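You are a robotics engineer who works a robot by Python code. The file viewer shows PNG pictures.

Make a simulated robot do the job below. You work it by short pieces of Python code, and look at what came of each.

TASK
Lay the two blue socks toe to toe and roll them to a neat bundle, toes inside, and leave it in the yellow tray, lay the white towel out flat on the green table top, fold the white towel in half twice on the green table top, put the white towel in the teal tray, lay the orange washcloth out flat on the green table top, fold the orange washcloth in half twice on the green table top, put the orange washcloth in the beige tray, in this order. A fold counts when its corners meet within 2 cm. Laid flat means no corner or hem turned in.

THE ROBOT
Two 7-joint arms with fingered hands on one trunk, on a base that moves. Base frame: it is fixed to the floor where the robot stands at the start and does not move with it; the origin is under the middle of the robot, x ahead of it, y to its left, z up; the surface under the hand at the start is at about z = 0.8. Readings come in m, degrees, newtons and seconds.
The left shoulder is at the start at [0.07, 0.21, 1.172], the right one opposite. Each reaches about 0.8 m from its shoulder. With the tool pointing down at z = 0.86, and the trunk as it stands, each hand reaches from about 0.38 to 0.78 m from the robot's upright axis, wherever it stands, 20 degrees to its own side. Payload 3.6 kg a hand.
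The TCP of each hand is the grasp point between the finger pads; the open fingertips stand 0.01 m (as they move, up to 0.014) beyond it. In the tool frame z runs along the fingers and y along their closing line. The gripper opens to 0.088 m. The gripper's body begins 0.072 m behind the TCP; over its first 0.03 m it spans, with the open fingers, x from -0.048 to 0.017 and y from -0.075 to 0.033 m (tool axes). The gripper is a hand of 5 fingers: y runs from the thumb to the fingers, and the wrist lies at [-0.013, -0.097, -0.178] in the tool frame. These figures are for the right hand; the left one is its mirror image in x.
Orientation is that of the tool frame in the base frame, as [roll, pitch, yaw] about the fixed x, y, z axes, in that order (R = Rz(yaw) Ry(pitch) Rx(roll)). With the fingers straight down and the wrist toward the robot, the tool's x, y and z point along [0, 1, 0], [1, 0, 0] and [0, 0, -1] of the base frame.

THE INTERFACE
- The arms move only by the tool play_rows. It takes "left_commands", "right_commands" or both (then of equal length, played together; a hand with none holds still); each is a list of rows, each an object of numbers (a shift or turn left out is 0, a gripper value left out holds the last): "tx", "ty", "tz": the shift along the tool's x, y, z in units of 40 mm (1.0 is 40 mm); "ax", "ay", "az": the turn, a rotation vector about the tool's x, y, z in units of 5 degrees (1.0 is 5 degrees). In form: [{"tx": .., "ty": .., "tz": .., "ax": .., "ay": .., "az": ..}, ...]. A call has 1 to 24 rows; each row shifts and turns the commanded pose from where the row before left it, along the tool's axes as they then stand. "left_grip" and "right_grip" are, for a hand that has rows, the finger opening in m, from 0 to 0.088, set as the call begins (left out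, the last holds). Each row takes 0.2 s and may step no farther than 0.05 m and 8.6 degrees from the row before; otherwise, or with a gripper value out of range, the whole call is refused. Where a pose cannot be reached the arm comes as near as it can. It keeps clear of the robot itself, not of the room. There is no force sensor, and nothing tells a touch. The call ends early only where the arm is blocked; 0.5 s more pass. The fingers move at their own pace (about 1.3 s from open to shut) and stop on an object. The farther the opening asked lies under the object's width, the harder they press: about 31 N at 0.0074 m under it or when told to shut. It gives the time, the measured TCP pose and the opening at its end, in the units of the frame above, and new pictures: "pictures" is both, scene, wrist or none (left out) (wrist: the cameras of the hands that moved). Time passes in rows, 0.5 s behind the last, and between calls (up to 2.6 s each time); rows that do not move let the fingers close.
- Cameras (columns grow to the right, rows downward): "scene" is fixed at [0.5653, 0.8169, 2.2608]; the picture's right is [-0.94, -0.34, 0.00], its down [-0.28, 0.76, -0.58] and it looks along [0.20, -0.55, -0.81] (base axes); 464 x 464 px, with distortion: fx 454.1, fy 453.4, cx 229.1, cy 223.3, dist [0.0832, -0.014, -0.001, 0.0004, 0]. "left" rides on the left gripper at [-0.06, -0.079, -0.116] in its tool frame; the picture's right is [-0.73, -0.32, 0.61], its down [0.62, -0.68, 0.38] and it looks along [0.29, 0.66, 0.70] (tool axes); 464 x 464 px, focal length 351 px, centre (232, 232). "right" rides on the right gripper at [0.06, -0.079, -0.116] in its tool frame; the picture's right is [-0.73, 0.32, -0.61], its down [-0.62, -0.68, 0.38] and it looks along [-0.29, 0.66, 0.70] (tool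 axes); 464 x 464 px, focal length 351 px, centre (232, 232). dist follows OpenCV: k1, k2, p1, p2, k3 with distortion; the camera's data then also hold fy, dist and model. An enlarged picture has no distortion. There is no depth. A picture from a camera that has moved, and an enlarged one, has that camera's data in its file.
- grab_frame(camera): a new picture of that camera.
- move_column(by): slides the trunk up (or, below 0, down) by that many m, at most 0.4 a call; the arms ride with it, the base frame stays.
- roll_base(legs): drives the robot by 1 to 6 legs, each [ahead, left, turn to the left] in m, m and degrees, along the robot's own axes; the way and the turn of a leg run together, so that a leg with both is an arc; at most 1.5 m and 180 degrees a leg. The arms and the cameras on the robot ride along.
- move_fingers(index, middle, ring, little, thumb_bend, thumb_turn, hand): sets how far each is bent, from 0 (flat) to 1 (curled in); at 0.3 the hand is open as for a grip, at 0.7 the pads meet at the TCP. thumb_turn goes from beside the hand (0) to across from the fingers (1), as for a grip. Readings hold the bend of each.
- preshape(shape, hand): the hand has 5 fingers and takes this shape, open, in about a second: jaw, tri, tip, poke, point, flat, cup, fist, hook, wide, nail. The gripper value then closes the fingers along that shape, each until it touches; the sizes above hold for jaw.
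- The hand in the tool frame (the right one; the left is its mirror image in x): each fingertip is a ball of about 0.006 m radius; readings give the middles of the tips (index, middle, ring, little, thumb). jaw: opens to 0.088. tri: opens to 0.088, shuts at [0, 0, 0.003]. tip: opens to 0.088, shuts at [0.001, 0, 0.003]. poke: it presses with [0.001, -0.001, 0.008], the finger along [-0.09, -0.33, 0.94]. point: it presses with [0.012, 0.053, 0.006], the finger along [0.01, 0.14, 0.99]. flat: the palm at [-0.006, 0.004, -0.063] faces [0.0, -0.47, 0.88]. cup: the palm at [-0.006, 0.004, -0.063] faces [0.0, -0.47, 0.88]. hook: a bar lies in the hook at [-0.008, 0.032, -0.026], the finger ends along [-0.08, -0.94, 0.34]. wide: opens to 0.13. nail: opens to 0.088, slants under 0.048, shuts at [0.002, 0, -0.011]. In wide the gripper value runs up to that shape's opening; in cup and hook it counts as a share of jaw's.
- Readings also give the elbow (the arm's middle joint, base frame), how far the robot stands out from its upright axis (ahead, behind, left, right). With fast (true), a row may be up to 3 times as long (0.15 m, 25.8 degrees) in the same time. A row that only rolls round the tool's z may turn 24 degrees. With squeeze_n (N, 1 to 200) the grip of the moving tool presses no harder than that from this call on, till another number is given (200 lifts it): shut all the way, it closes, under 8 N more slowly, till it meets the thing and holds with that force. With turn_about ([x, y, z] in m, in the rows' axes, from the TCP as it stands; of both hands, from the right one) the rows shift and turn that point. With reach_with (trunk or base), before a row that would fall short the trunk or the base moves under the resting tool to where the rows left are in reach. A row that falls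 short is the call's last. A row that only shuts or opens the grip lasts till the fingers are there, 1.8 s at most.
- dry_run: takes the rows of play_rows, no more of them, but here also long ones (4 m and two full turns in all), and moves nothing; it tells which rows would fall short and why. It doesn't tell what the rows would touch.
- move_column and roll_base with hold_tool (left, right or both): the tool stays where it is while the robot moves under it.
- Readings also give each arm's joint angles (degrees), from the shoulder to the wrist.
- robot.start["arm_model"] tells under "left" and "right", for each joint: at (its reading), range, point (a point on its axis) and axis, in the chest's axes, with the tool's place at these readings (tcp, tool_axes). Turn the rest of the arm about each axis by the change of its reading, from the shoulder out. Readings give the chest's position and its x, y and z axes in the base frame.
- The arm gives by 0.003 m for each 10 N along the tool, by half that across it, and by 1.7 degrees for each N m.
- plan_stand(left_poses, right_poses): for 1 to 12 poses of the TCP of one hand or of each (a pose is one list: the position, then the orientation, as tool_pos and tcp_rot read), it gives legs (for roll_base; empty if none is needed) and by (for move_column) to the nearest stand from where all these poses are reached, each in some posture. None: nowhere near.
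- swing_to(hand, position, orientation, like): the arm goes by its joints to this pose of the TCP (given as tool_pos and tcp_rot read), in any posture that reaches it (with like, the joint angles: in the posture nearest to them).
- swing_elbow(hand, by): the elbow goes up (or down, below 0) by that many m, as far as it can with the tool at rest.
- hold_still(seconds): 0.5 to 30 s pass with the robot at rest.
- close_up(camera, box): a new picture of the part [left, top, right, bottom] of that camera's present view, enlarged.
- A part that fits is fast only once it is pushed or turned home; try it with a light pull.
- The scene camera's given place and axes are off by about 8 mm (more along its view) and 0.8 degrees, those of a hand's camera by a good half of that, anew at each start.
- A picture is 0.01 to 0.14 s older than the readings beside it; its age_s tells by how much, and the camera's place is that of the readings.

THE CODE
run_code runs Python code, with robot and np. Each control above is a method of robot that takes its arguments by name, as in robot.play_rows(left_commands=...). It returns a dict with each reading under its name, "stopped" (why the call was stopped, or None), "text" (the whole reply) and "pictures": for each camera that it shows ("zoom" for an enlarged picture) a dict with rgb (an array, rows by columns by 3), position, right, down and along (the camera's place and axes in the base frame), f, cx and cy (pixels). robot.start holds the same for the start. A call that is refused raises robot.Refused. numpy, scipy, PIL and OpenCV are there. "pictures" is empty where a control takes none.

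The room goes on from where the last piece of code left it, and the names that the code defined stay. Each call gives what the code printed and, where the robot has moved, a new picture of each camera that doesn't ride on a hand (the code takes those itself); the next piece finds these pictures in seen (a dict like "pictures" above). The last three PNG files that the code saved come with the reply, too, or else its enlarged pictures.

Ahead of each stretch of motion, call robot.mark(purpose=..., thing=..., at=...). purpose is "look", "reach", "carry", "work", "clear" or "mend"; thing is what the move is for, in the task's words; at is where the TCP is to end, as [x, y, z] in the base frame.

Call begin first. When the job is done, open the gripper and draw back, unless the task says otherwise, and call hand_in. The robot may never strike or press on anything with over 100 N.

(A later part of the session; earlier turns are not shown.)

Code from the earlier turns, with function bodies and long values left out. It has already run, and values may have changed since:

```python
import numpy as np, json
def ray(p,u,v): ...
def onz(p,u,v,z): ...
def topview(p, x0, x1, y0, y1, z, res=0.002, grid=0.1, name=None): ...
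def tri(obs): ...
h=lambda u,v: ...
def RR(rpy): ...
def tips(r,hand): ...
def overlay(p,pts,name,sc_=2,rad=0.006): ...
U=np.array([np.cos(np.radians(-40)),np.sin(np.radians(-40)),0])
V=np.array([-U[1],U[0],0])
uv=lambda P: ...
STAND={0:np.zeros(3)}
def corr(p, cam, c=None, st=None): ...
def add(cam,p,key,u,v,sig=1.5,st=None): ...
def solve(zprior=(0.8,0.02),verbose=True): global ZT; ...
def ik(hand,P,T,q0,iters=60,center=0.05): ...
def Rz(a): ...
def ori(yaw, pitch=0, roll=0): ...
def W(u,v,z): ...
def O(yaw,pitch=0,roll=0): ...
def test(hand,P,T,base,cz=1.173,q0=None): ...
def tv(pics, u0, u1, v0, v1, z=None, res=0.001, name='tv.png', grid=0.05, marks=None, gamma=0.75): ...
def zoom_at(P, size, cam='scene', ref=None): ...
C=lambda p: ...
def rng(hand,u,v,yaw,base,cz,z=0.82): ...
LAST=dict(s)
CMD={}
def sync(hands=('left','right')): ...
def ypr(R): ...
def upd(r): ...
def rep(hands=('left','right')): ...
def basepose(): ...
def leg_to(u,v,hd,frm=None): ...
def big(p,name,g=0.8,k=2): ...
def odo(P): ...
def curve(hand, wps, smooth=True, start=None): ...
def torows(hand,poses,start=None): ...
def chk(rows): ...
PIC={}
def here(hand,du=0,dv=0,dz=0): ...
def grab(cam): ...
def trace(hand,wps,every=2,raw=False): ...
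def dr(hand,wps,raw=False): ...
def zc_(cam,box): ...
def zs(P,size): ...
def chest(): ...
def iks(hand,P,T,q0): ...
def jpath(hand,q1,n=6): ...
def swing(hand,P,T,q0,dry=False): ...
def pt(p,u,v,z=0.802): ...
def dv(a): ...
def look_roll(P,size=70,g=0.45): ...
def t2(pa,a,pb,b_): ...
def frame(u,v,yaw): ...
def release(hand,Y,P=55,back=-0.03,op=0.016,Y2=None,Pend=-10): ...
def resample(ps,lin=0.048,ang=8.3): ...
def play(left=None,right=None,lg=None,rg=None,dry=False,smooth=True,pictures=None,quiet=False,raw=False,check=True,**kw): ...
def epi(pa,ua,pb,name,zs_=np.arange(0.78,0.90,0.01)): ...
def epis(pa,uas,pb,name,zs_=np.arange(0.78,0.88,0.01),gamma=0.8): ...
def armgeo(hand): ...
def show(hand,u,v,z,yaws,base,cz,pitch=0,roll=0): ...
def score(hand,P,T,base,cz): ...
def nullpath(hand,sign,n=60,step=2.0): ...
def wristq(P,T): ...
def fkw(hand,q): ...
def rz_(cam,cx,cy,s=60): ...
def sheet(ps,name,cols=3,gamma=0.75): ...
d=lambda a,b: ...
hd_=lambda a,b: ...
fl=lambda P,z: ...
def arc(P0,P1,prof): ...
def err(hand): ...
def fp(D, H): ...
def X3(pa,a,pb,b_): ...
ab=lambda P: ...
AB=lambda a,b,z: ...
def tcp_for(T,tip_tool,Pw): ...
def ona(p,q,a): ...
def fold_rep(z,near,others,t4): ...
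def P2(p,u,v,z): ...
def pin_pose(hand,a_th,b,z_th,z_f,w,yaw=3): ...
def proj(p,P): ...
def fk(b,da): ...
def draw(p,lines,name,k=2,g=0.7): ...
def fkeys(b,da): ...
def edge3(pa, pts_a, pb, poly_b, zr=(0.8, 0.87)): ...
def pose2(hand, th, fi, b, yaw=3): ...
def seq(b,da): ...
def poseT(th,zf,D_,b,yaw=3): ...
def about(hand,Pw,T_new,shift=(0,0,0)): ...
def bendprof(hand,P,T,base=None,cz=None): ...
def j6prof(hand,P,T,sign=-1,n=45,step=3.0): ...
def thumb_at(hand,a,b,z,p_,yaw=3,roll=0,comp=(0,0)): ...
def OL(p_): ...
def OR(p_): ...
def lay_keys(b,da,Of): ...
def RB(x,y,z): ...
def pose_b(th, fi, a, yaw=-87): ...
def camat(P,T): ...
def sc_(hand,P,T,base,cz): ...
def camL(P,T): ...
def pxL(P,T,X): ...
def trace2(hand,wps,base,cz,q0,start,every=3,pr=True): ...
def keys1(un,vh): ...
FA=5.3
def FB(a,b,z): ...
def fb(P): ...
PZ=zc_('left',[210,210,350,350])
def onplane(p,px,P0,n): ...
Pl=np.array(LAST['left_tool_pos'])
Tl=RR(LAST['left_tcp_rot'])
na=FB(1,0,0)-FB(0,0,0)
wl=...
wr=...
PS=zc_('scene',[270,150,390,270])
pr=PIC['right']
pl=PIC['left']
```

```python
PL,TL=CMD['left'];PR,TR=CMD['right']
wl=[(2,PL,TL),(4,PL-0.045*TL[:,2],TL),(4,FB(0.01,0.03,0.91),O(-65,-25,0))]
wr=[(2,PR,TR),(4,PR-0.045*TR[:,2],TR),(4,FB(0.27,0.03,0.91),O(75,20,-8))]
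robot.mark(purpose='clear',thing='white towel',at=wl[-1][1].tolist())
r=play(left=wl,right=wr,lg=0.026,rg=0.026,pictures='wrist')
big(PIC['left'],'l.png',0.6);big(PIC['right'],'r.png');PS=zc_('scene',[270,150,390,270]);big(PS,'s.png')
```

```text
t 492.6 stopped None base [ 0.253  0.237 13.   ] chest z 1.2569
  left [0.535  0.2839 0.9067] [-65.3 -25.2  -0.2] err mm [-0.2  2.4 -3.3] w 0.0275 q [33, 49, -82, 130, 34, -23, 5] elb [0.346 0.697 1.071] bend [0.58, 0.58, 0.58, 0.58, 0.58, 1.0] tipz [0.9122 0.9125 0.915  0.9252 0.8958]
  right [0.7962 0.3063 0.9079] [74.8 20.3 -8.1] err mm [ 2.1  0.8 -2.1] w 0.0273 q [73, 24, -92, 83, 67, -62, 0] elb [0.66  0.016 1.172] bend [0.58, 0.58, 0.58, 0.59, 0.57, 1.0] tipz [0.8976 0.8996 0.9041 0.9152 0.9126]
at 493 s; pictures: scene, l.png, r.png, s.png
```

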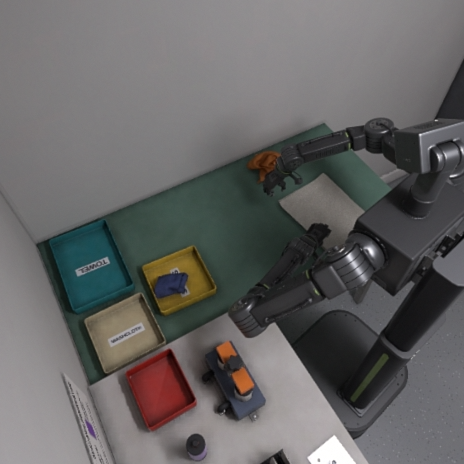

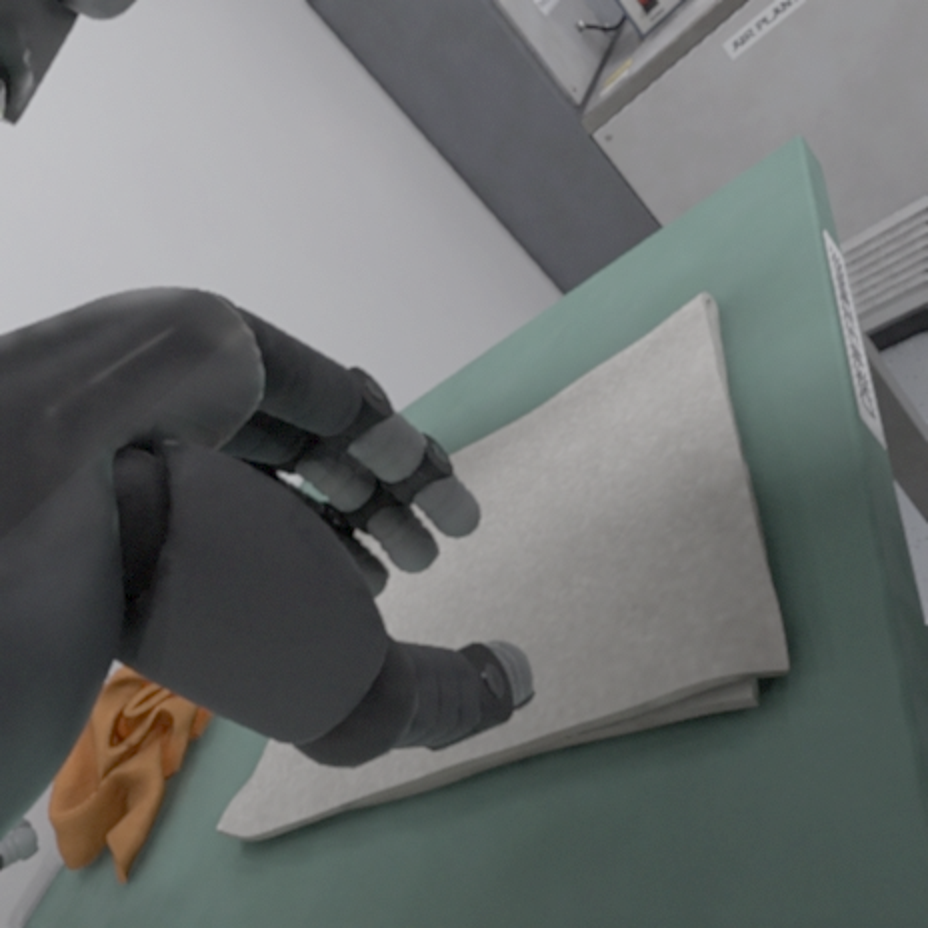

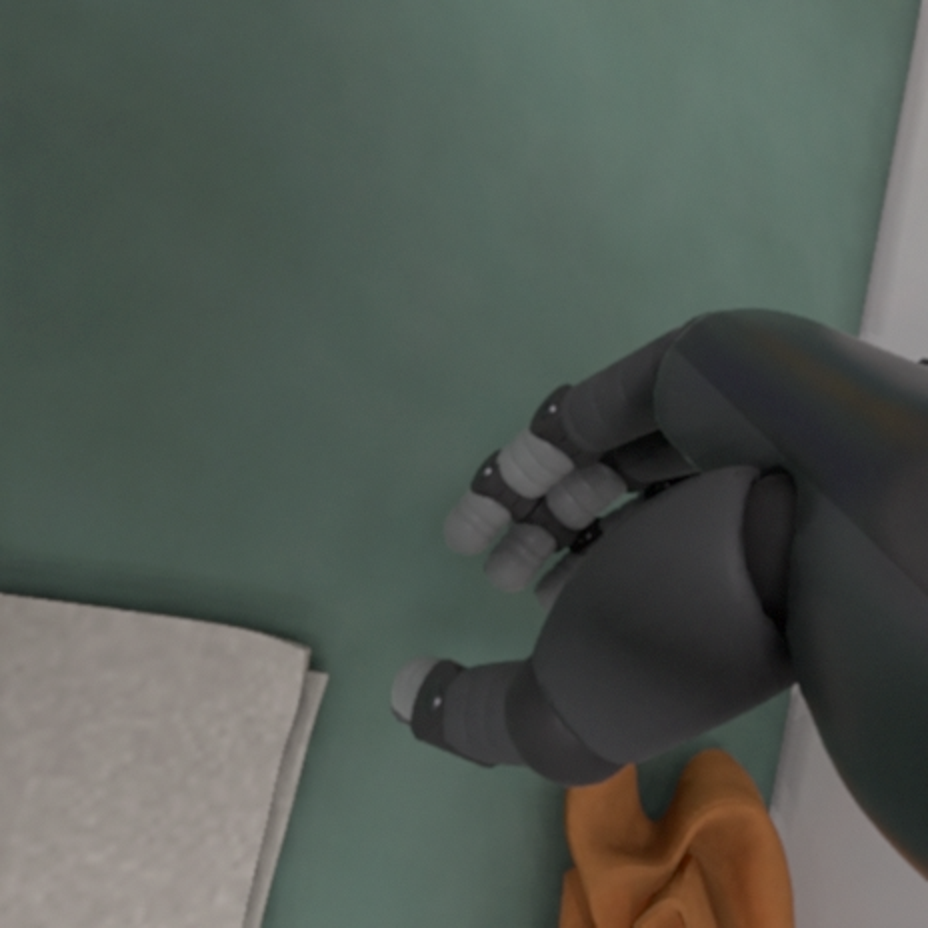

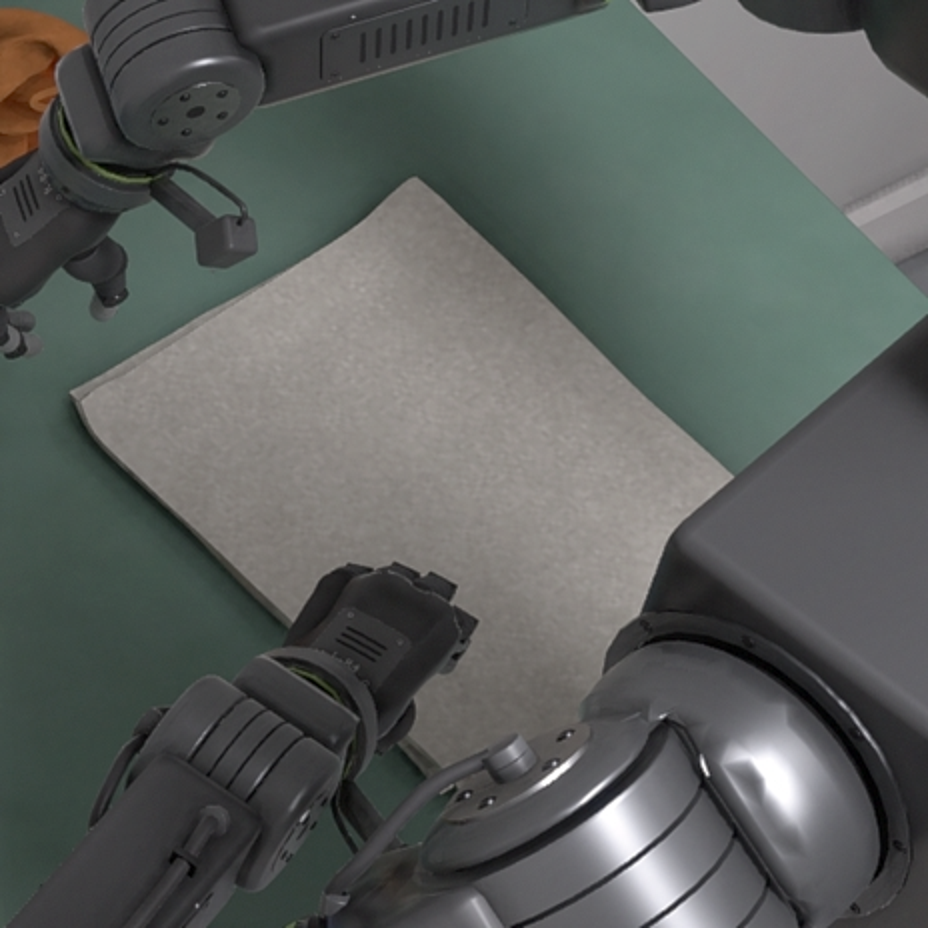

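```python
pr=PIC['right'];pl=PIC['left']
print('N0',fb(P2(pl,755,699,.8045)),'N1',fb(P2(pl,789,667,.811)),'fold near',fb(P2(pl,706,293,.818)))
print('F0',fb(P2(pr,328,674,.8045)),'F1',fb(P2(pr,309,649,.811)),'far edges',fb(P2(pr,262,926,.8045)),fb(P2(pr,243,926,.811)))
print('scene F0',fb(P2(PS,69,392,.8045)),'far',[fb(P2(PS,*p,.808)) for p in [(200,318),(300,263),(365,220)]],'fold',[fb(P2(PS,*p,.812)) for p in [(416,177),(530,285),(620,372),(733,477)]])
tv([PS],0.48,0.90,-0.06,0.34,z=0.81,res=0.0005)
```

```text
N0 [-4.000e-04 -2.000e-04  8.045e-01] N1 [-0.0144 -0.0024  0.811 ] fold near [-0.0052 -0.2297  0.818 ]
F0 [0.2954 0.0009 0.8045] F1 [0.2833 0.0083 0.811 ] far edges [ 0.2971 -0.078   0.8045] [ 0.2879 -0.0749  0.811 ]
scene F0 [ 0.298  -0.0043  0.8045] far [array([ 0.2959, -0.0902,  0.808 ]), array([ 0.2951, -0.1584,  0.808 ]), array([ 0.2985, -0.2069,  0.808 ])] fold [array([ 0.3039, -0.2472,  0.812 ]), array([ 0.2114, -0.2463,  0.812 ]), array([ 0.1405, -0.2448,  0.812 ]), array([ 0.0571, -0.2449,  0.812 ])]
at 493 s; pictures: tv.png
```

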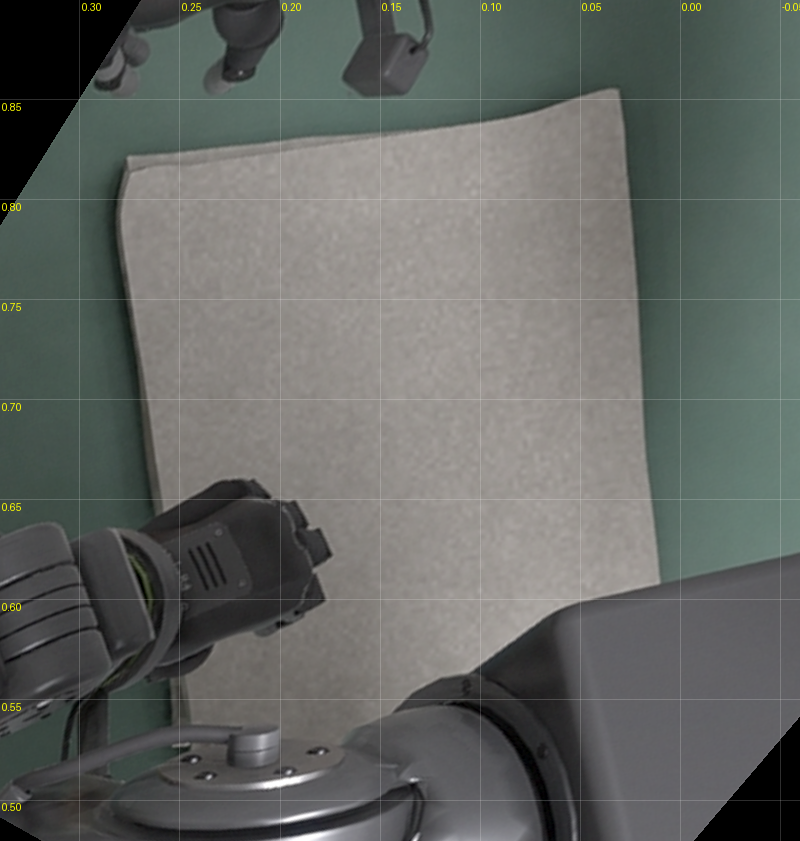

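```python
import linecache
ks=[k for k in linecache.cache if k.startswith('code')]
bl,br=-0.027,-0.215
ks=[(0.262,0.813,9),(0.262,0.813,16),(0.185,0.893,-13),(0.125,0.892,-28),(0.07,0.87,-45),(0.012,0.836,-48)]
def sweep(hand,b,base,cz,yw,rl,da):
    wps=[(4,FB(a+da,b,z),O(5.3+(yw if p<0 else 0),p,rl if p<0 else 0)) for a,z,p in ks]
    q0={'left':[50,20,-40,80,30,-50,40],'right':[50,20,-40,80,30,-50,40]}[hand]
    Rb=Rz(base[2]-40);c=W(base[0],base[1],cz);q0=ik(hand,Rb.T@(wps[0][1]-c),Rb.T@wps[0][2],q0)[0]
    o=trace2(hand,wps[1:],base,cz,q0,(wps[0][1],wps[0][2]),pr=False)
    return round(max(x[1] for x in o),3),[round(s[0]) for s in [sc_(hand,w[1],w[2],base,cz) for w in (wps[0],wps[1],wps[3],wps[-1])]],round(sc_(hand,wps[1][1],wps[1][2],base,cz)[1],3)
for da in (0.34,0.36,0.38):
  for cz in (1.20,1.23,1.258):
    B=FB(-da,-0.12,0);base=(B@U,B@V,5.3)
    print(da,cz,'L',sweep('left',bl,base,cz,-3,-3,0),'R',sweep('right',br,base,cz,3,3,0.004))
```

```text
0.34 1.2 L (np.float64(0.0), [34, 38, 62, 999], 0.536) R (np.float64(0.0), [34, 38, 61, 999], 0.539)
0.34 1.23 L (np.float64(0.0), [32, 36, 50, 999], 0.547) R (np.float64(0.0), [32, 36, 49, 999], 0.55)
0.34 1.258 L (np.float64(0.0), [30, 35, 42, 999], 0.559) R (np.float64(0.0), [30, 35, 41, 999], 0.562)
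0.36 1.2 L (np.float64(0.0), [34, 40, 61, 999], 0.555) R (np.float64(0.0), [34, 40, 59, 999], 0.557)
0.36 1.23 L (np.float64(0.0), [32, 38, 49, 999], 0.565) R (np.float64(0.0), [32, 38, 48, 999], 0.568)
0.36 1.258 L (np.float64(0.0), [30, 37, 41, 999], 0.577) R (np.float64(0.0), [30, 37, 40, 999], 0.58)
0.38 1.2 L (np.float64(0.0), [34, 42, 59, 49], 0.573) R (np.float64(0.0), [34, 42, 58, 46], 0.576)
0.38 1.23 L (np.float64(0.0), [32, 41, 48, 41], 0.584) R (np.float64(0.0), [32, 41, 47, 38], 0.586)
0.38 1.258 L (np.float64(0.0), [31, 41, 40, 42], 0.595) R (np.float64(0.0), [31, 999, 39, 39], 0.598)
at 493 s; pictures: none, as the robot has not moved
```

```python
B=FB(-0.37,-0.12,0)
robot.mark(purpose='reach',thing='white towel',at=FB(0.262,bl,0.813).tolist())
r=upd(robot.roll_base(legs=[leg_to(B@U,B@V,5.3)]));sync();STAND[6]=STAND[5].copy();cur_stand=6
rep();print(fb(CMD['left'][0]),fb(CMD['right'][0]))
YF=5.3
HL=FB(0.255,bl,0.862);HR=FB(0.262,br,0.862)
wl=[(7,FB(0.11,-0.05,0.92),O(-30,-8)),(7,HL,O(YF,9))]
wr=[(6,FB(0.23,-0.19,0.915),O(30,12,-3)),(6,HR+W(0,0,0.008),O(YF+2,9)),(2,HR,O(YF,9))]
trace('left',wl);trace('right',wr)
print(min(np.linalg.norm(a[0]-b[0]) for a,b in zip(curve('left',wl),curve('right',wr))))
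play(left=wl,right=wr,dry=True)
```

```text
t 494.8 stopped None base [0.167 0.093 4.9  ] chest z 1.2586
  left [0.4536 0.0999 0.9078] [-73.  -25.3  -0.1] err mm [0. 0. 0.] w 0.0275 q [33, 49, -82, 130, 34, -23, 5] elb [0.322 0.531 1.073] bend [0.58, 0.58, 0.58, 0.58, 0.58, 1.0] tipz [0.9133 0.9137 0.9162 0.9264 0.8969]
  right [0.7171 0.0866 0.9089] [67.  20.3 -8.1] err mm [0. 0. 0.] w 0.0273 q [73, 24, -92, 83, 67, -62, 0] elb [ 0.542 -0.184  1.172] bend [0.58, 0.58, 0.58, 0.59, 0.57, 1.0] tipz [0.8986 0.9006 0.9051 0.9162 0.9136]
[-0.088  -0.1433  0.9078] [ 0.1731 -0.1809  0.9089]
2 [ 32.  51. -73. 128.  35. -31.  13.] 0.0 0.0 elb [0.322 0.542 1.079] wr [0.452 0.281 1.048]
4 [ 33.  49. -66. 124.  34. -40.  21.] 0.0 0.0 elb [0.331 0.539 1.08 ] wr [0.487 0.292 1.064]
6 [ 36.  45. -63. 119.  32. -50.  29.] 0.0 0.0 elb [0.351 0.525 1.076] wr [0.524 0.289 1.077]
8 [ 42.  40. -64. 110.  31. -58.  36.] 0.0 0.0 elb [0.382 0.506 1.081] wr [0.568 0.28  1.086]
10 [ 50.  35. -68.  98.  34. -61.  43.] 0.0 0.0 elb [0.415 0.486 1.094] wr [0.617 0.274 1.083]
12 [ 56.  29. -73.  83.  38. -61.  48.] 0.0 0.0 elb [0.447 0.457 1.108] wr [0.666 0.266 1.071]
14 [ 61.  19. -78.  63.  43. -60.  52.] 0.0 0.0 elb [0.477 0.41  1.118] wr [0.716 0.254 1.053]
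2 [ 75.  23. -94.  78.  68. -59.  10.] 0.0 0.0 elb [ 0.547 -0.176  1.18 ] wr [0.706 0.06  1.112]
4 [ 75.  23. -93.  75.  66. -58.  21.] 0.0 0.0 elb [ 0.548 -0.172  1.181] wr [0.718 0.055 1.111]
6 [ 74.  22. -93.  73.  62. -57.  33.] 0.0 0.0 elb [ 0.548 -0.17   1.179] wr [0.726 0.052 1.11 ]
8 [ 73.  21. -92.  69.  60. -56.  39.] 0.0 0.0 elb [ 0.547 -0.164  1.173] wr [0.735 0.048 1.099]
10 [ 71.  20. -91.  64.  57. -55.  45.] 0.0 0.0 elb [ 0.544 -0.158  1.16 ] wr [0.742 0.041 1.078]
12 [ 68.  19. -90.  61.  52. -55.  52.] 0.0 0.0 elb [ 0.541 -0.153  1.148] wr [0.743 0.04  1.061]
14 [ 67.  18. -89.  60.  51. -55.  54.] 0.0 0.0 elb [ 0.539 -0.149  1.143] wr [0.742 0.042 1.053]
0.18813027401245122
14 rows: every row is in reach
at 495 s; pictures: scene
```

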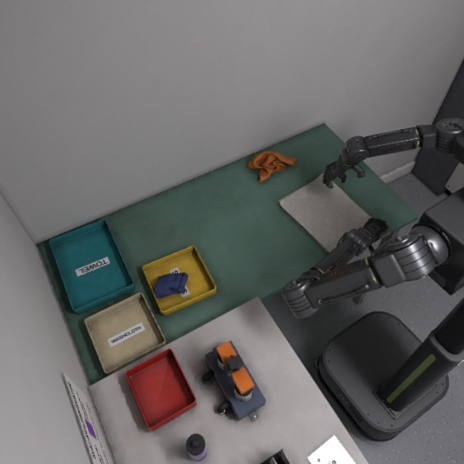

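```python
r=play(left=wl,right=wr,lg=0.05,rg=0.05)
pl=grab('left');pr=grab('right')
flat=[FB(0.15,0.002,0.805),FB(0.2,0.002,0.805),FB(0.25,0.002,0.805),FB(0.2954,0.001,0.805),FB(0.297,-0.078,0.805),FB(0.295,-0.158,0.805),FB(0.30,-0.243,0.805),FB(0.25,-0.243,0.805),FB(0.2,-0.243,0.805)]
draw(pl,[(flat,'red')],'l.png');draw(pr,[(flat,'red')],'r.png')
```

```text
t 498.2 stopped None base [0.167 0.093 4.9  ] chest z 1.2589
  left [0.7833 0.244  0.8599] [5.2 9.1 0.2] err mm [-1.1 -3.4 -2.1] w 0.0482 q [51, 16, -59, 64, 30, -67, 43] elb [0.459 0.393 1.082] bend [0.48, 0.47, 0.47, 0.48, 0.49, 1.0] tipz [0.8519 0.8516 0.8547 0.8645 0.8624]
  right [0.8086 0.0601 0.8633] [5.3 9.1 0.1] err mm [-0.1 -0.7  1.3] w 0.0486 q [65, 18, -86, 61, 48, -57, 54] elb [ 0.535 -0.153  1.137] bend [0.48, 0.48, 0.47, 0.47, 0.48, 1.0] tipz [0.8559 0.8544 0.8578 0.868  0.8668]
at 498 s; pictures: scene, l.png, r.png
```

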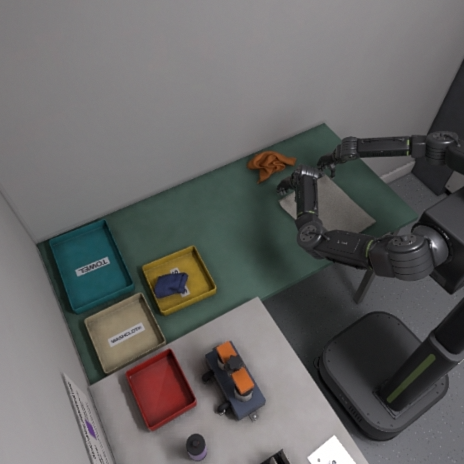

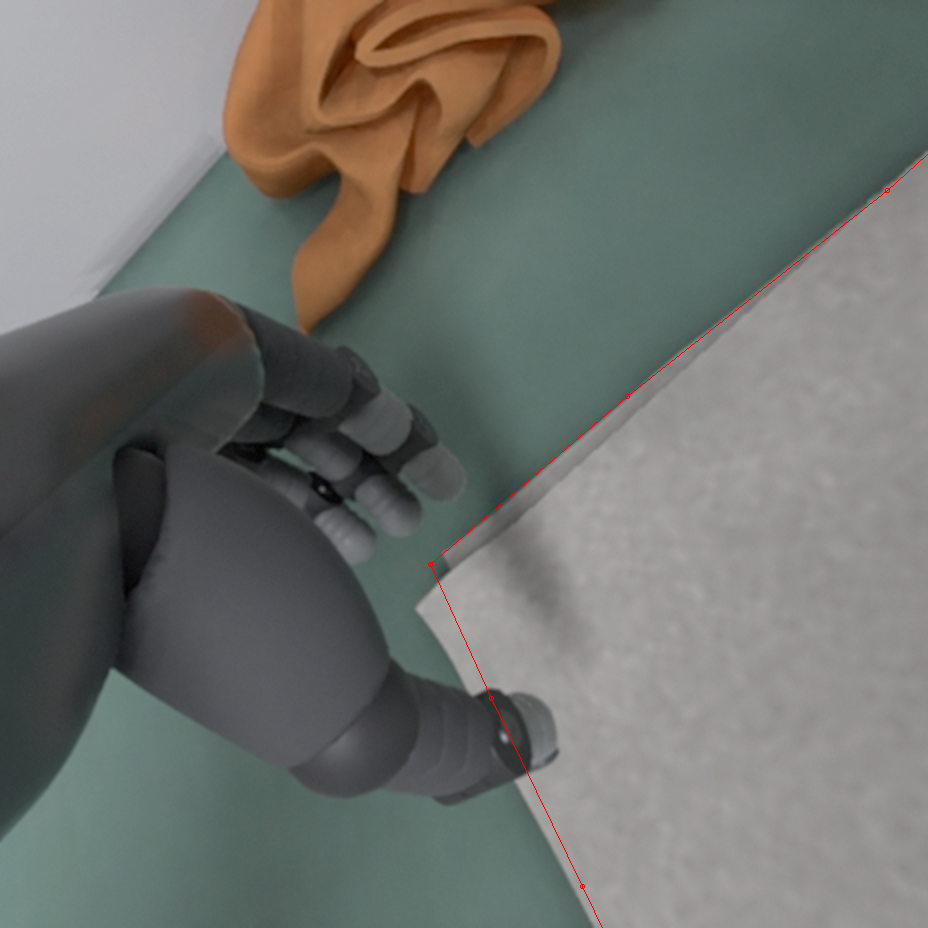

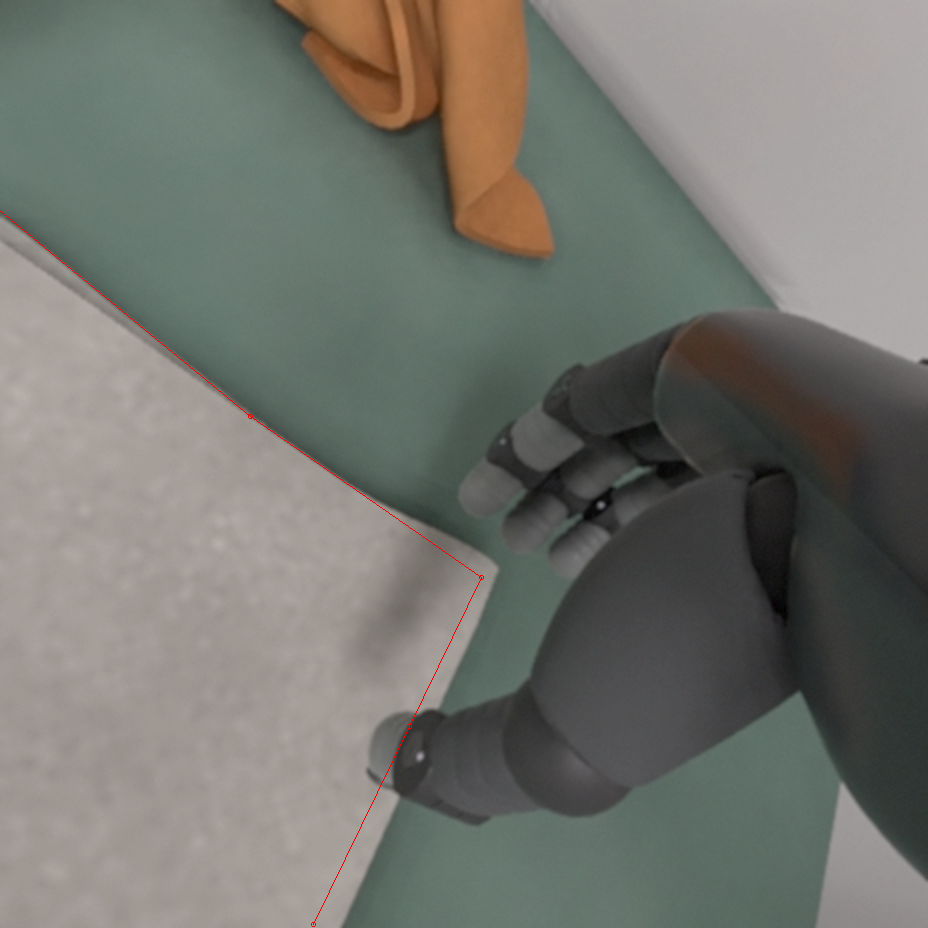

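```python
for nm,p,u,v,z in [('F0',pl,441,555,0.8045),('F1',pl,415,607,0.811),('low',pl,520,487,0.8045),('up',pl,530,505,0.811),('low',pl,700,335,0.8045),('up',pl,705,345,0.811),('hem up',pl,595,926,0.811),
                   ('R corner',pr,498,567,0.815),('R',pr,440,530,0.815),('R',pr,370,497,0.812),('R',pr,250,415,0.811),('R low',pr,5,217,0.8045),('R up',pr,5,243,0.811),('R fold',pr,445,705,0.809),('R fold',pr,343,926,0.809)]:
    print(nm,fb(P2(p,u,v,z)))
for hd in('left','right'): print(hd,[fb(t).tolist() for t in tips(LAST,hd)])
PS=zc_('scene',[270,150,390,270]);big(PS,'s.png')
a=zc_('left',[180,240,300,340]);b=zc_('right',[170,220,290,340]);sheet([a,b],'z.png',cols=2)
```

```text
F0 [ 0.2958 -0.0035  0.8045]
F1 [0.2839 0.0089 0.811 ]
low [ 0.2966 -0.0371  0.8045]
up [ 0.2863 -0.0388  0.811 ]
low [ 0.2974 -0.1033  0.8045]
up [ 0.2904 -0.1021  0.811 ]
hem up [1.919e-01 2.000e-04 8.110e-01]
R corner [ 0.3011 -0.2418  0.815 ]
R [ 0.2986 -0.2196  0.815 ]
R [ 0.2945 -0.1973  0.812 ]
R [ 0.2922 -0.1578  0.811 ]
R low [ 0.2969 -0.0829  0.8045]
R up [ 0.2882 -0.09    0.811 ]
R fold [ 0.2594 -0.2483  0.809 ]
R fold [ 0.2026 -0.2483  0.809 ]
left [[0.284, -0.0348, 0.8519], [0.2837, -0.0208, 0.8516], [0.2844, -0.0069, 0.8547], [0.2876, 0.0059, 0.8645], [0.2225, -0.0298, 0.8624]]
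right [[0.2918, -0.21, 0.8559], [0.2909, -0.2251, 0.8544], [0.2927, -0.2388, 0.8578], [0.2965, -0.2519, 0.868], [0.2297, -0.2161, 0.8668]]
at 498 s; pictures: s.png, z.png
```

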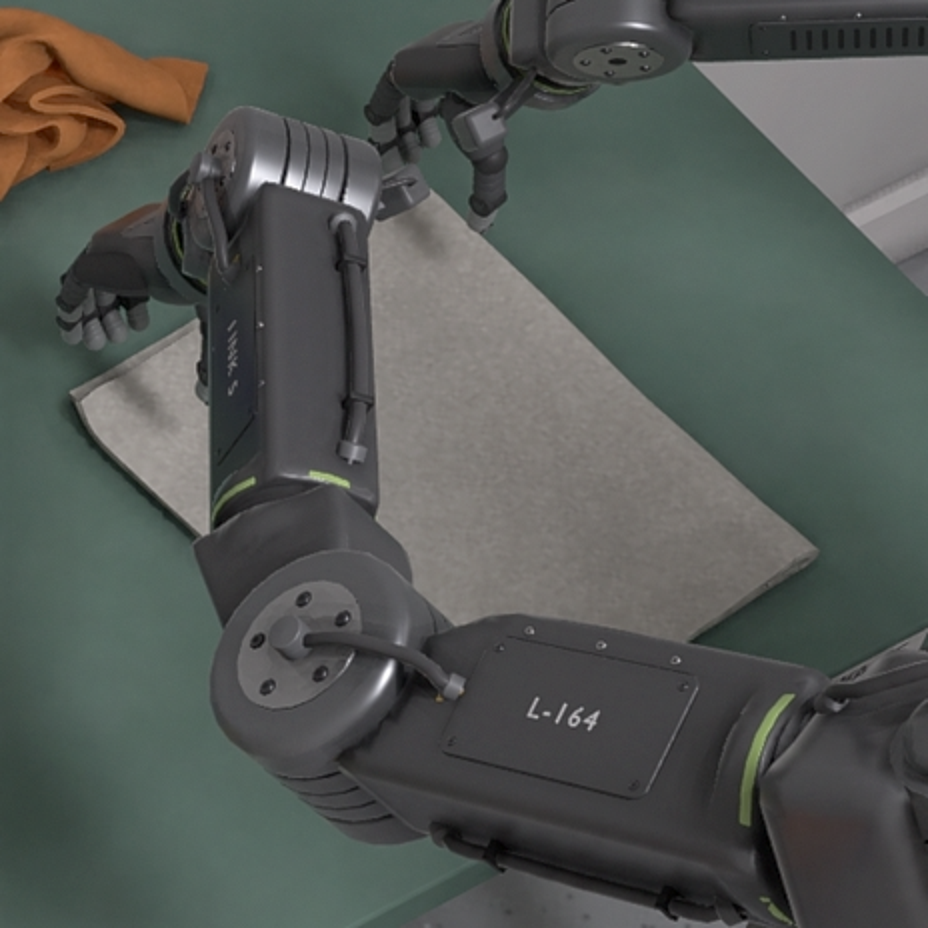

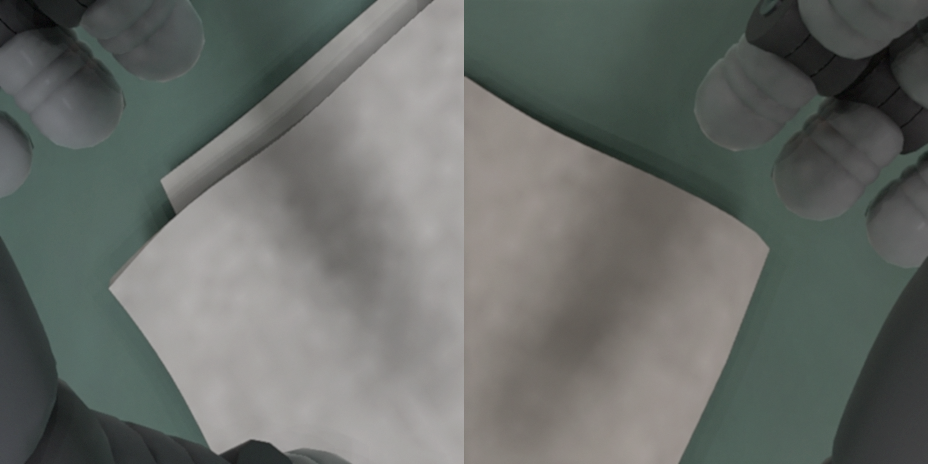

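```python
def pin2(hand,a_th,b,z_th,z_f,w,yaw=None):
    half=w/2+0.0062
    p=np.degrees(np.arcsin(min(0.33,(z_th-z_f)/(2*half))))
    T=O(FA if yaw is None else yaw,p)
    return tcp_for(T,[0,-half,0.003],FB(a_th,b,z_th)),T,p
print('F1',fb(X3(pl,h(415,607),PS,h(80,399))[0]),'F0',fb(X3(pl,h(441,555),PS,h(69,392))[0]))
bl,br=-0.028,-0.215
PL,TL,p=pin2('left',0.245,bl,0.8155,0.8062,0.05);PR,TR_,p=pin2('right',0.2455,br,0.8145,0.8052,0.05)
robot.mark(purpose='reach',thing='white towel',at=PL.tolist())
r=play(left=[(3,PL+W(0,0,0.012),TL),(3,PL,TL),(1,PL,TL)],right=[(3,PR+W(0,0,0.012),TR_),(3,PR,TR_),(1,PR,TR_)],pictures='wrist')
for hd in('left','right'): print(hd,[fb(t).tolist() for t in tips(LAST,hd)])
a=zc_('left',[160,200,320,380]);b=zc_('right',[160,200,330,390]);sheet([a,b],'z.png',cols=2,gamma=0.6)
```

```text
F1 [0.2801 0.0034 0.8212] F0 [ 0.2965 -0.0036  0.8053]
t 500.2 stopped None base [0.167 0.093 4.9  ] chest z 1.2595
  left [0.8052 0.2459 0.8152] [ 5.   8.7 -0. ] err mm [-0.5 -2.4  1.4] w 0.0487 q [52, 8, -59, 44, 30, -54, 37] elb [0.469 0.353 1.081] bend [0.48, 0.48, 0.47, 0.48, 0.49, 1.0] tipz [0.8062 0.8071 0.8101 0.8199 0.8178]
  right [0.8228 0.061  0.8138] [5.2 8.2 0.1] err mm [-0.7 -1.2  1. ] w 0.0489 q [62, 10, -85, 44, 48, -48, 47] elb [ 0.528 -0.111  1.117] bend [0.48, 0.48, 0.47, 0.47, 0.48, 1.0] tipz [0.8068 0.8063 0.8088 0.8191 0.8168]
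left [[0.3046, -0.0364, 0.8062], [0.3057, -0.021, 0.8071], [0.3065, -0.0071, 0.8101], [0.3097, 0.0057, 0.8199], [0.2433, -0.03, 0.8178]]
right [[0.3061, -0.2104, 0.8068], [0.3069, -0.2248, 0.8063], [0.3069, -0.2392, 0.8088], [0.3105, -0.2523, 0.8191], [0.2438, -0.2164, 0.8168]]
at 500 s; pictures: scene, z.png
```

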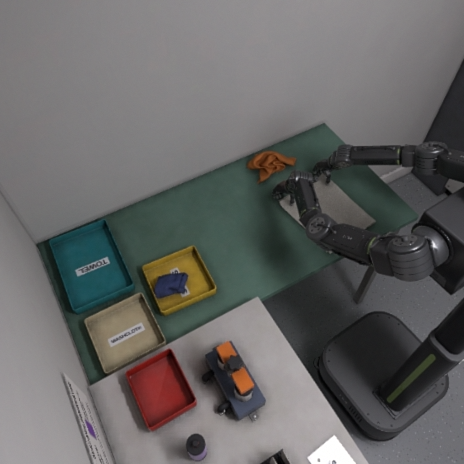

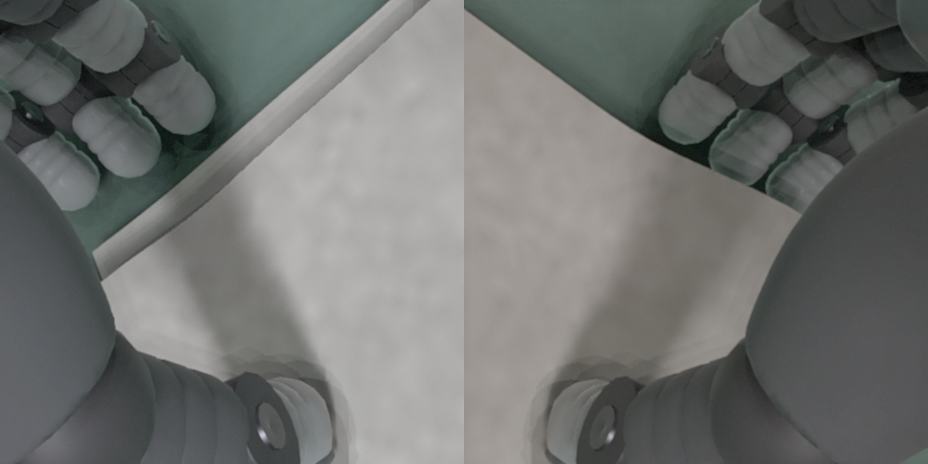

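```python
PL,TL,p=pin2('left',0.245,bl,0.8143,0.8027,0.03);PR,TR_,p=pin2('right',0.2455,br,0.8143,0.8027,0.03)
print(p)
r=play(left=[(4,PL,TL)],right=[(4,PR,TR_)],lg=0.03,rg=0.03,squeeze_n=7,pictures='wrist')
for hd in('left','right'): print(hd,[fb(t).tolist() for t in tips(LAST,hd)])
a=zc_('left',[150,190,320,360]);b=zc_('right',[160,190,330,360]);c=zc_('scene',[270,180,310,220]);sheet([a,b,c],'z.png',cols=3,gamma=0.6)
```

```text
15.87770152061648
t 501.8 stopped None base [0.167 0.093 4.9  ] chest z 1.2594
  left [0.7967 0.2445 0.8138] [ 5.1 15.7 -0.2] err mm [ 1.1 -2.9  2.4] w 0.0226 q [55, 5, -57, 36, 36, -58, 30] elb [0.479 0.333 1.094] bend [0.62, 0.61, 0.64, 0.64, 0.6, 1.0] tipz [0.8062 0.8066 0.8108 0.8186 0.8157]
  right [0.8145 0.062  0.8125] [ 5.4 15.8  0. ] err mm [1.1 0.7 1.1] w 0.0253 q [62, 6, -82, 34, 57, -52, 36] elb [ 0.532 -0.087  1.121] bend [0.62, 0.61, 0.63, 0.63, 0.6, 1.0] tipz [0.8061 0.8054 0.8074 0.8187 0.816 ]
left [[0.28, -0.0361, 0.8062], [0.2815, -0.0221, 0.8066], [0.2792, -0.0085, 0.8108], [0.2833, 0.0053, 0.8186], [0.2511, -0.0306, 0.8157]]
right [[0.2832, -0.2097, 0.8061], [0.2845, -0.223, 0.8054], [0.2814, -0.2372, 0.8074], [0.2855, -0.2503, 0.8187], [0.254, -0.2144, 0.816]]
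at 502 s; pictures: scene, z.png
```

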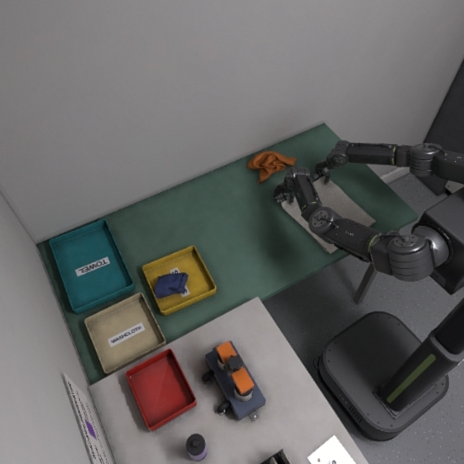

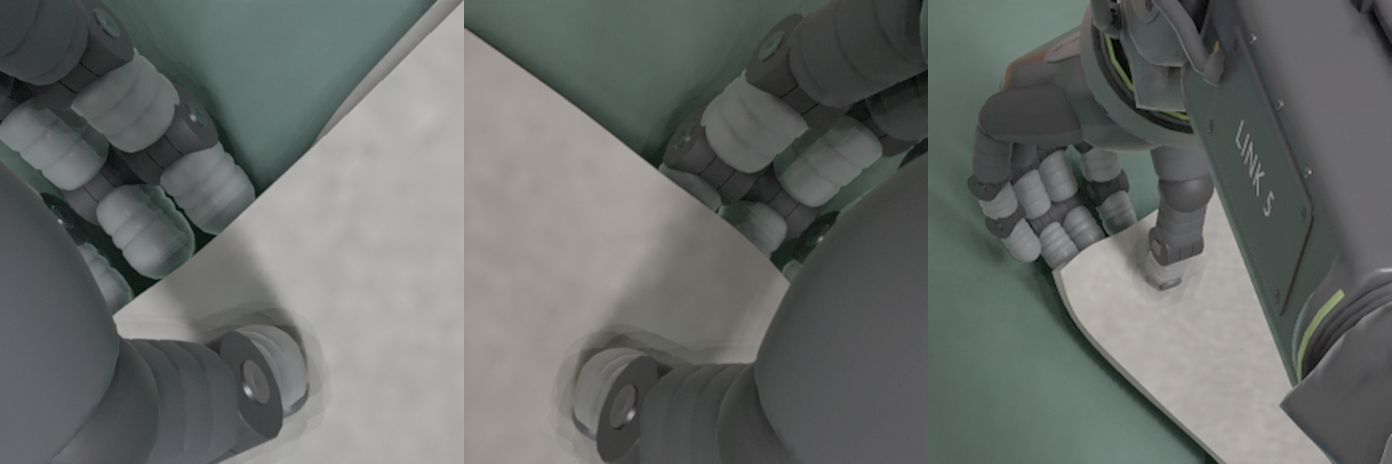

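```python
r=play(left=[(5,here('left',0,0,0.0005),CMD['left'][1])],right=[(5,here('right',0,0,0.0005),CMD['right'][1])],lg=0,rg=0,squeeze_n=7,pictures='wrist')
for hd in('left','right'): print(hd,[fb(t).tolist() for t in tips(LAST,hd)])
a=zc_('left',[160,200,300,340]);b=zc_('right',[180,200,320,340]);c=zc_('scene',[275,190,300,215]);sheet([a,b,c],'z.png',cols=3,gamma=0.6)
```

```text
t 503.3 stopped None base [0.167 0.093 4.9  ] chest z 1.2589
  left [0.796  0.2454 0.8117] [ 4.9 15.9  0. ] err mm [ 0.3 -2.  -0.2] w 0.0149 q [55, 4, -57, 36, 36, -58, 30] elb [0.48  0.333 1.094] bend [0.68, 0.66, 0.69, 0.69, 0.64, 1.0] tipz [0.8073 0.8061 0.8099 0.8193 0.8132]
  right [0.8141 0.0615 0.8121] [ 5.1 16.1  0. ] err mm [0.7 0.3 0.2] w 0.0139 q [62, 6, -82, 34, 57, -52, 36] elb [ 0.532 -0.087  1.121] bend [0.67, 0.67, 0.68, 0.69, 0.64, 1.0] tipz [0.8053 0.807  0.8101 0.8188 0.814 ]
left [[0.2756, -0.0349, 0.8073], [0.2763, -0.0214, 0.8061], [0.2732, -0.0072, 0.8099], [0.278, 0.0047, 0.8193], [0.2578, -0.0309, 0.8132]]
right [[0.277, -0.2096, 0.8053], [0.2775, -0.2236, 0.807], [0.2762, -0.2384, 0.8101], [0.2785, -0.2506, 0.8188], [0.2583, -0.2136, 0.814]]
at 503 s; pictures: scene, z.png
```

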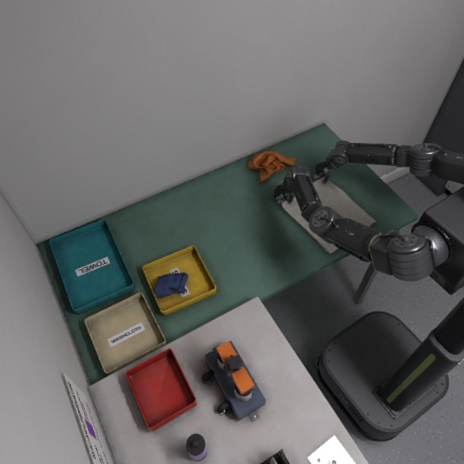

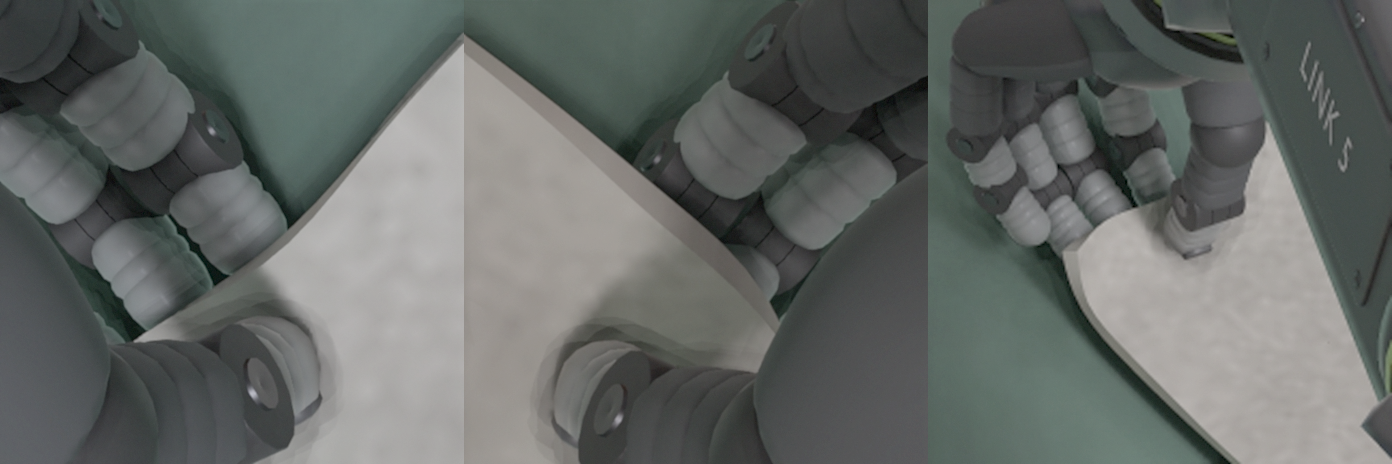

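```python
c=zc_('scene',[277,198,292,213]);big(c,'s.png',0.6)
pl=grab('left');draw(pl,[(flat,'red')],'l.png',g=0.6)
PS=zc_('scene',[270,150,390,270]);draw(PS,[(flat+[FB(0,-0.243,0.805),FB(0,0,0.805)],'red')],'z.png')
print(LAST['left_fingertips'],LAST['right_fingertips'])
```

```text
[[-0.0048, 0.0101, 0.0017], [0.0087, 0.011, 0.0027], [0.0229, 0.0069, -0.0001], [0.0348, 0.0089, -0.0104], [-0.0009, -0.0087, 0.0009]] [[0.0052, 0.0111, 0.0039], [-0.0087, 0.0111, 0.0021], [-0.0236, 0.0091, -0.0005], [-0.0357, 0.0089, -0.0095], [0.0012, -0.0093, 0.0007]]
at 503 s; pictures: s.png, l.png, z.png
```

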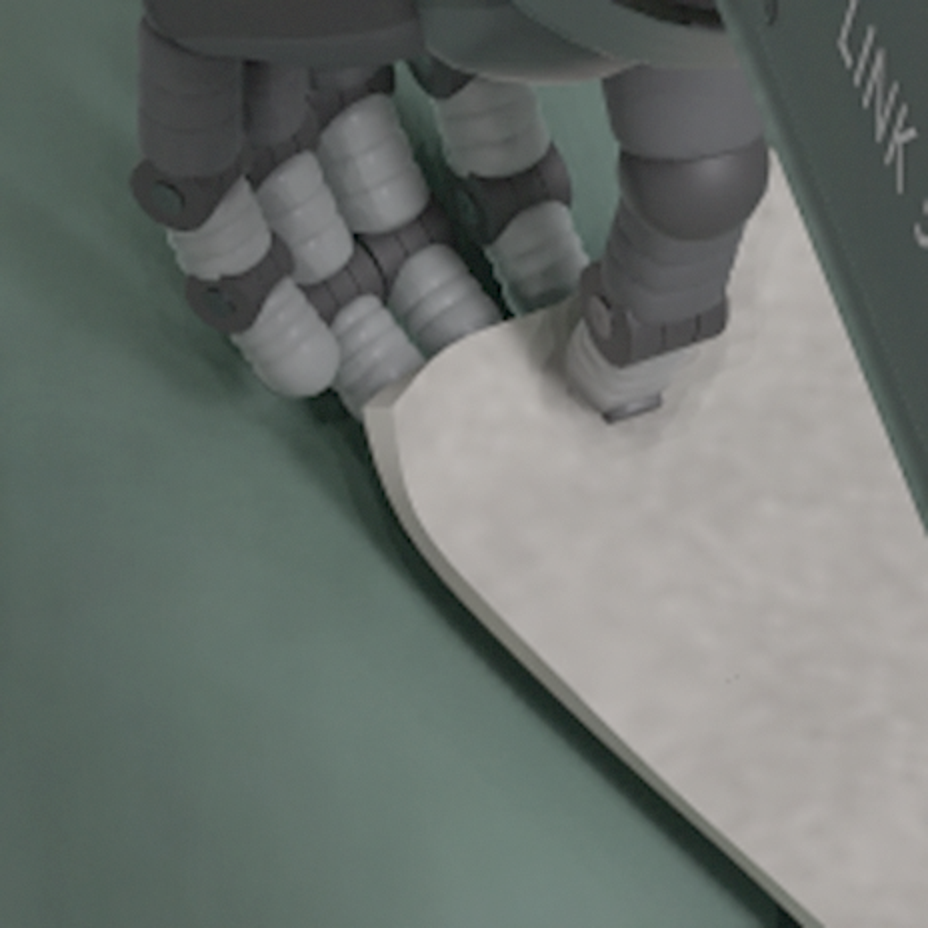

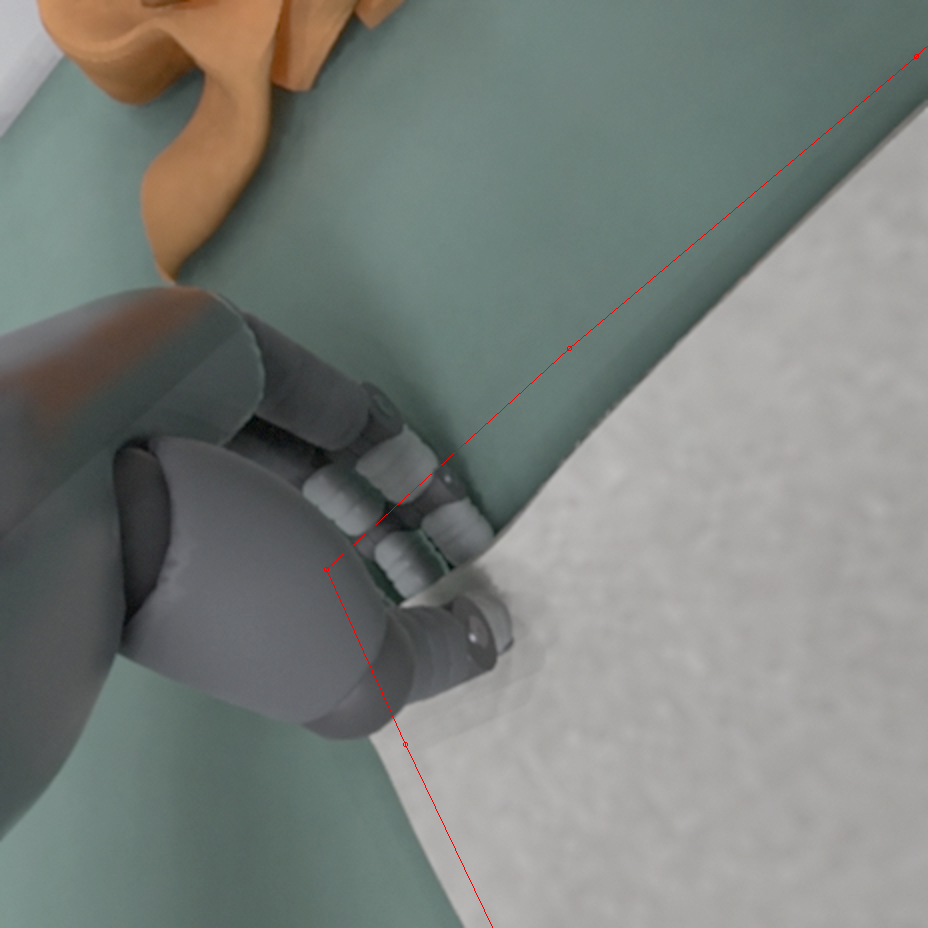

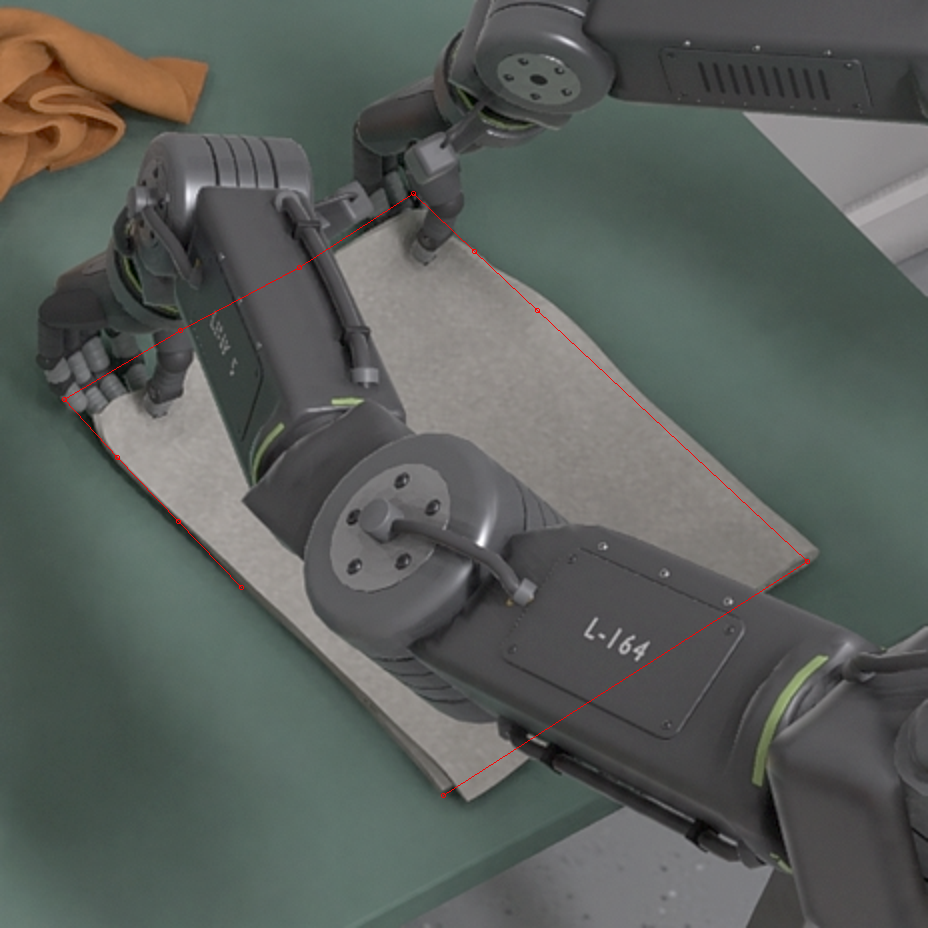

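```python
robot.mark(purpose="work",thing="white towel",at=FB(0.02,bl,0.838).tolist())
wl=[(2,here('left',0,0,0.001),CMD['left'][1]),(5,FB(0.250,bl,0.852),O(FA,4))]
wr=[(2,here('right',0,0,0.001),CMD['right'][1]),(5,FB(0.253,br,0.852),O(FA,4))]
r=play(left=wl,right=wr,lg=0,rg=0,squeeze_n=14,pictures='wrist')
a=zc_('left',[130,170,330,370]);b=zc_('right',[150,170,350,370]);c=zc_('scene',[272,188,302,218]);e=zc_('scene',[270,150,390,270])
sheet([a,b,c,e],'z.png',cols=2,gamma=0.6)
big(PIC['left'],'l.png');big(PIC['right'],'r.png')
```

```text
t 506.0 stopped None base [0.167 0.093 4.9  ] chest z 1.2572
  left [0.7794 0.2449 0.8523] [5.1 4.  0. ] err mm [-0.1 -1.   0.3] w 0.0049 q [49, 19, -61, 70, 25, -64, 48] elb [0.442 0.408 1.07 ] bend [0.68, 0.7, 0.71, 0.71, 0.69, 1.0] tipz [0.8491 0.8494 0.8512 0.862  0.851 ]
  right [0.7996 0.0621 0.8507] [5.3 3.8 0.1] err mm [-0.2  2.1 -1.3] w 0.0044 q [64, 22, -88, 68, 39, -55, 63] elb [ 0.526 -0.171  1.127] bend [0.67, 0.68, 0.71, 0.71, 0.69, 1.0] tipz [0.8456 0.8472 0.8492 0.8605 0.849 ]
at 506 s; pictures: scene, z.png, l.png, r.png
```

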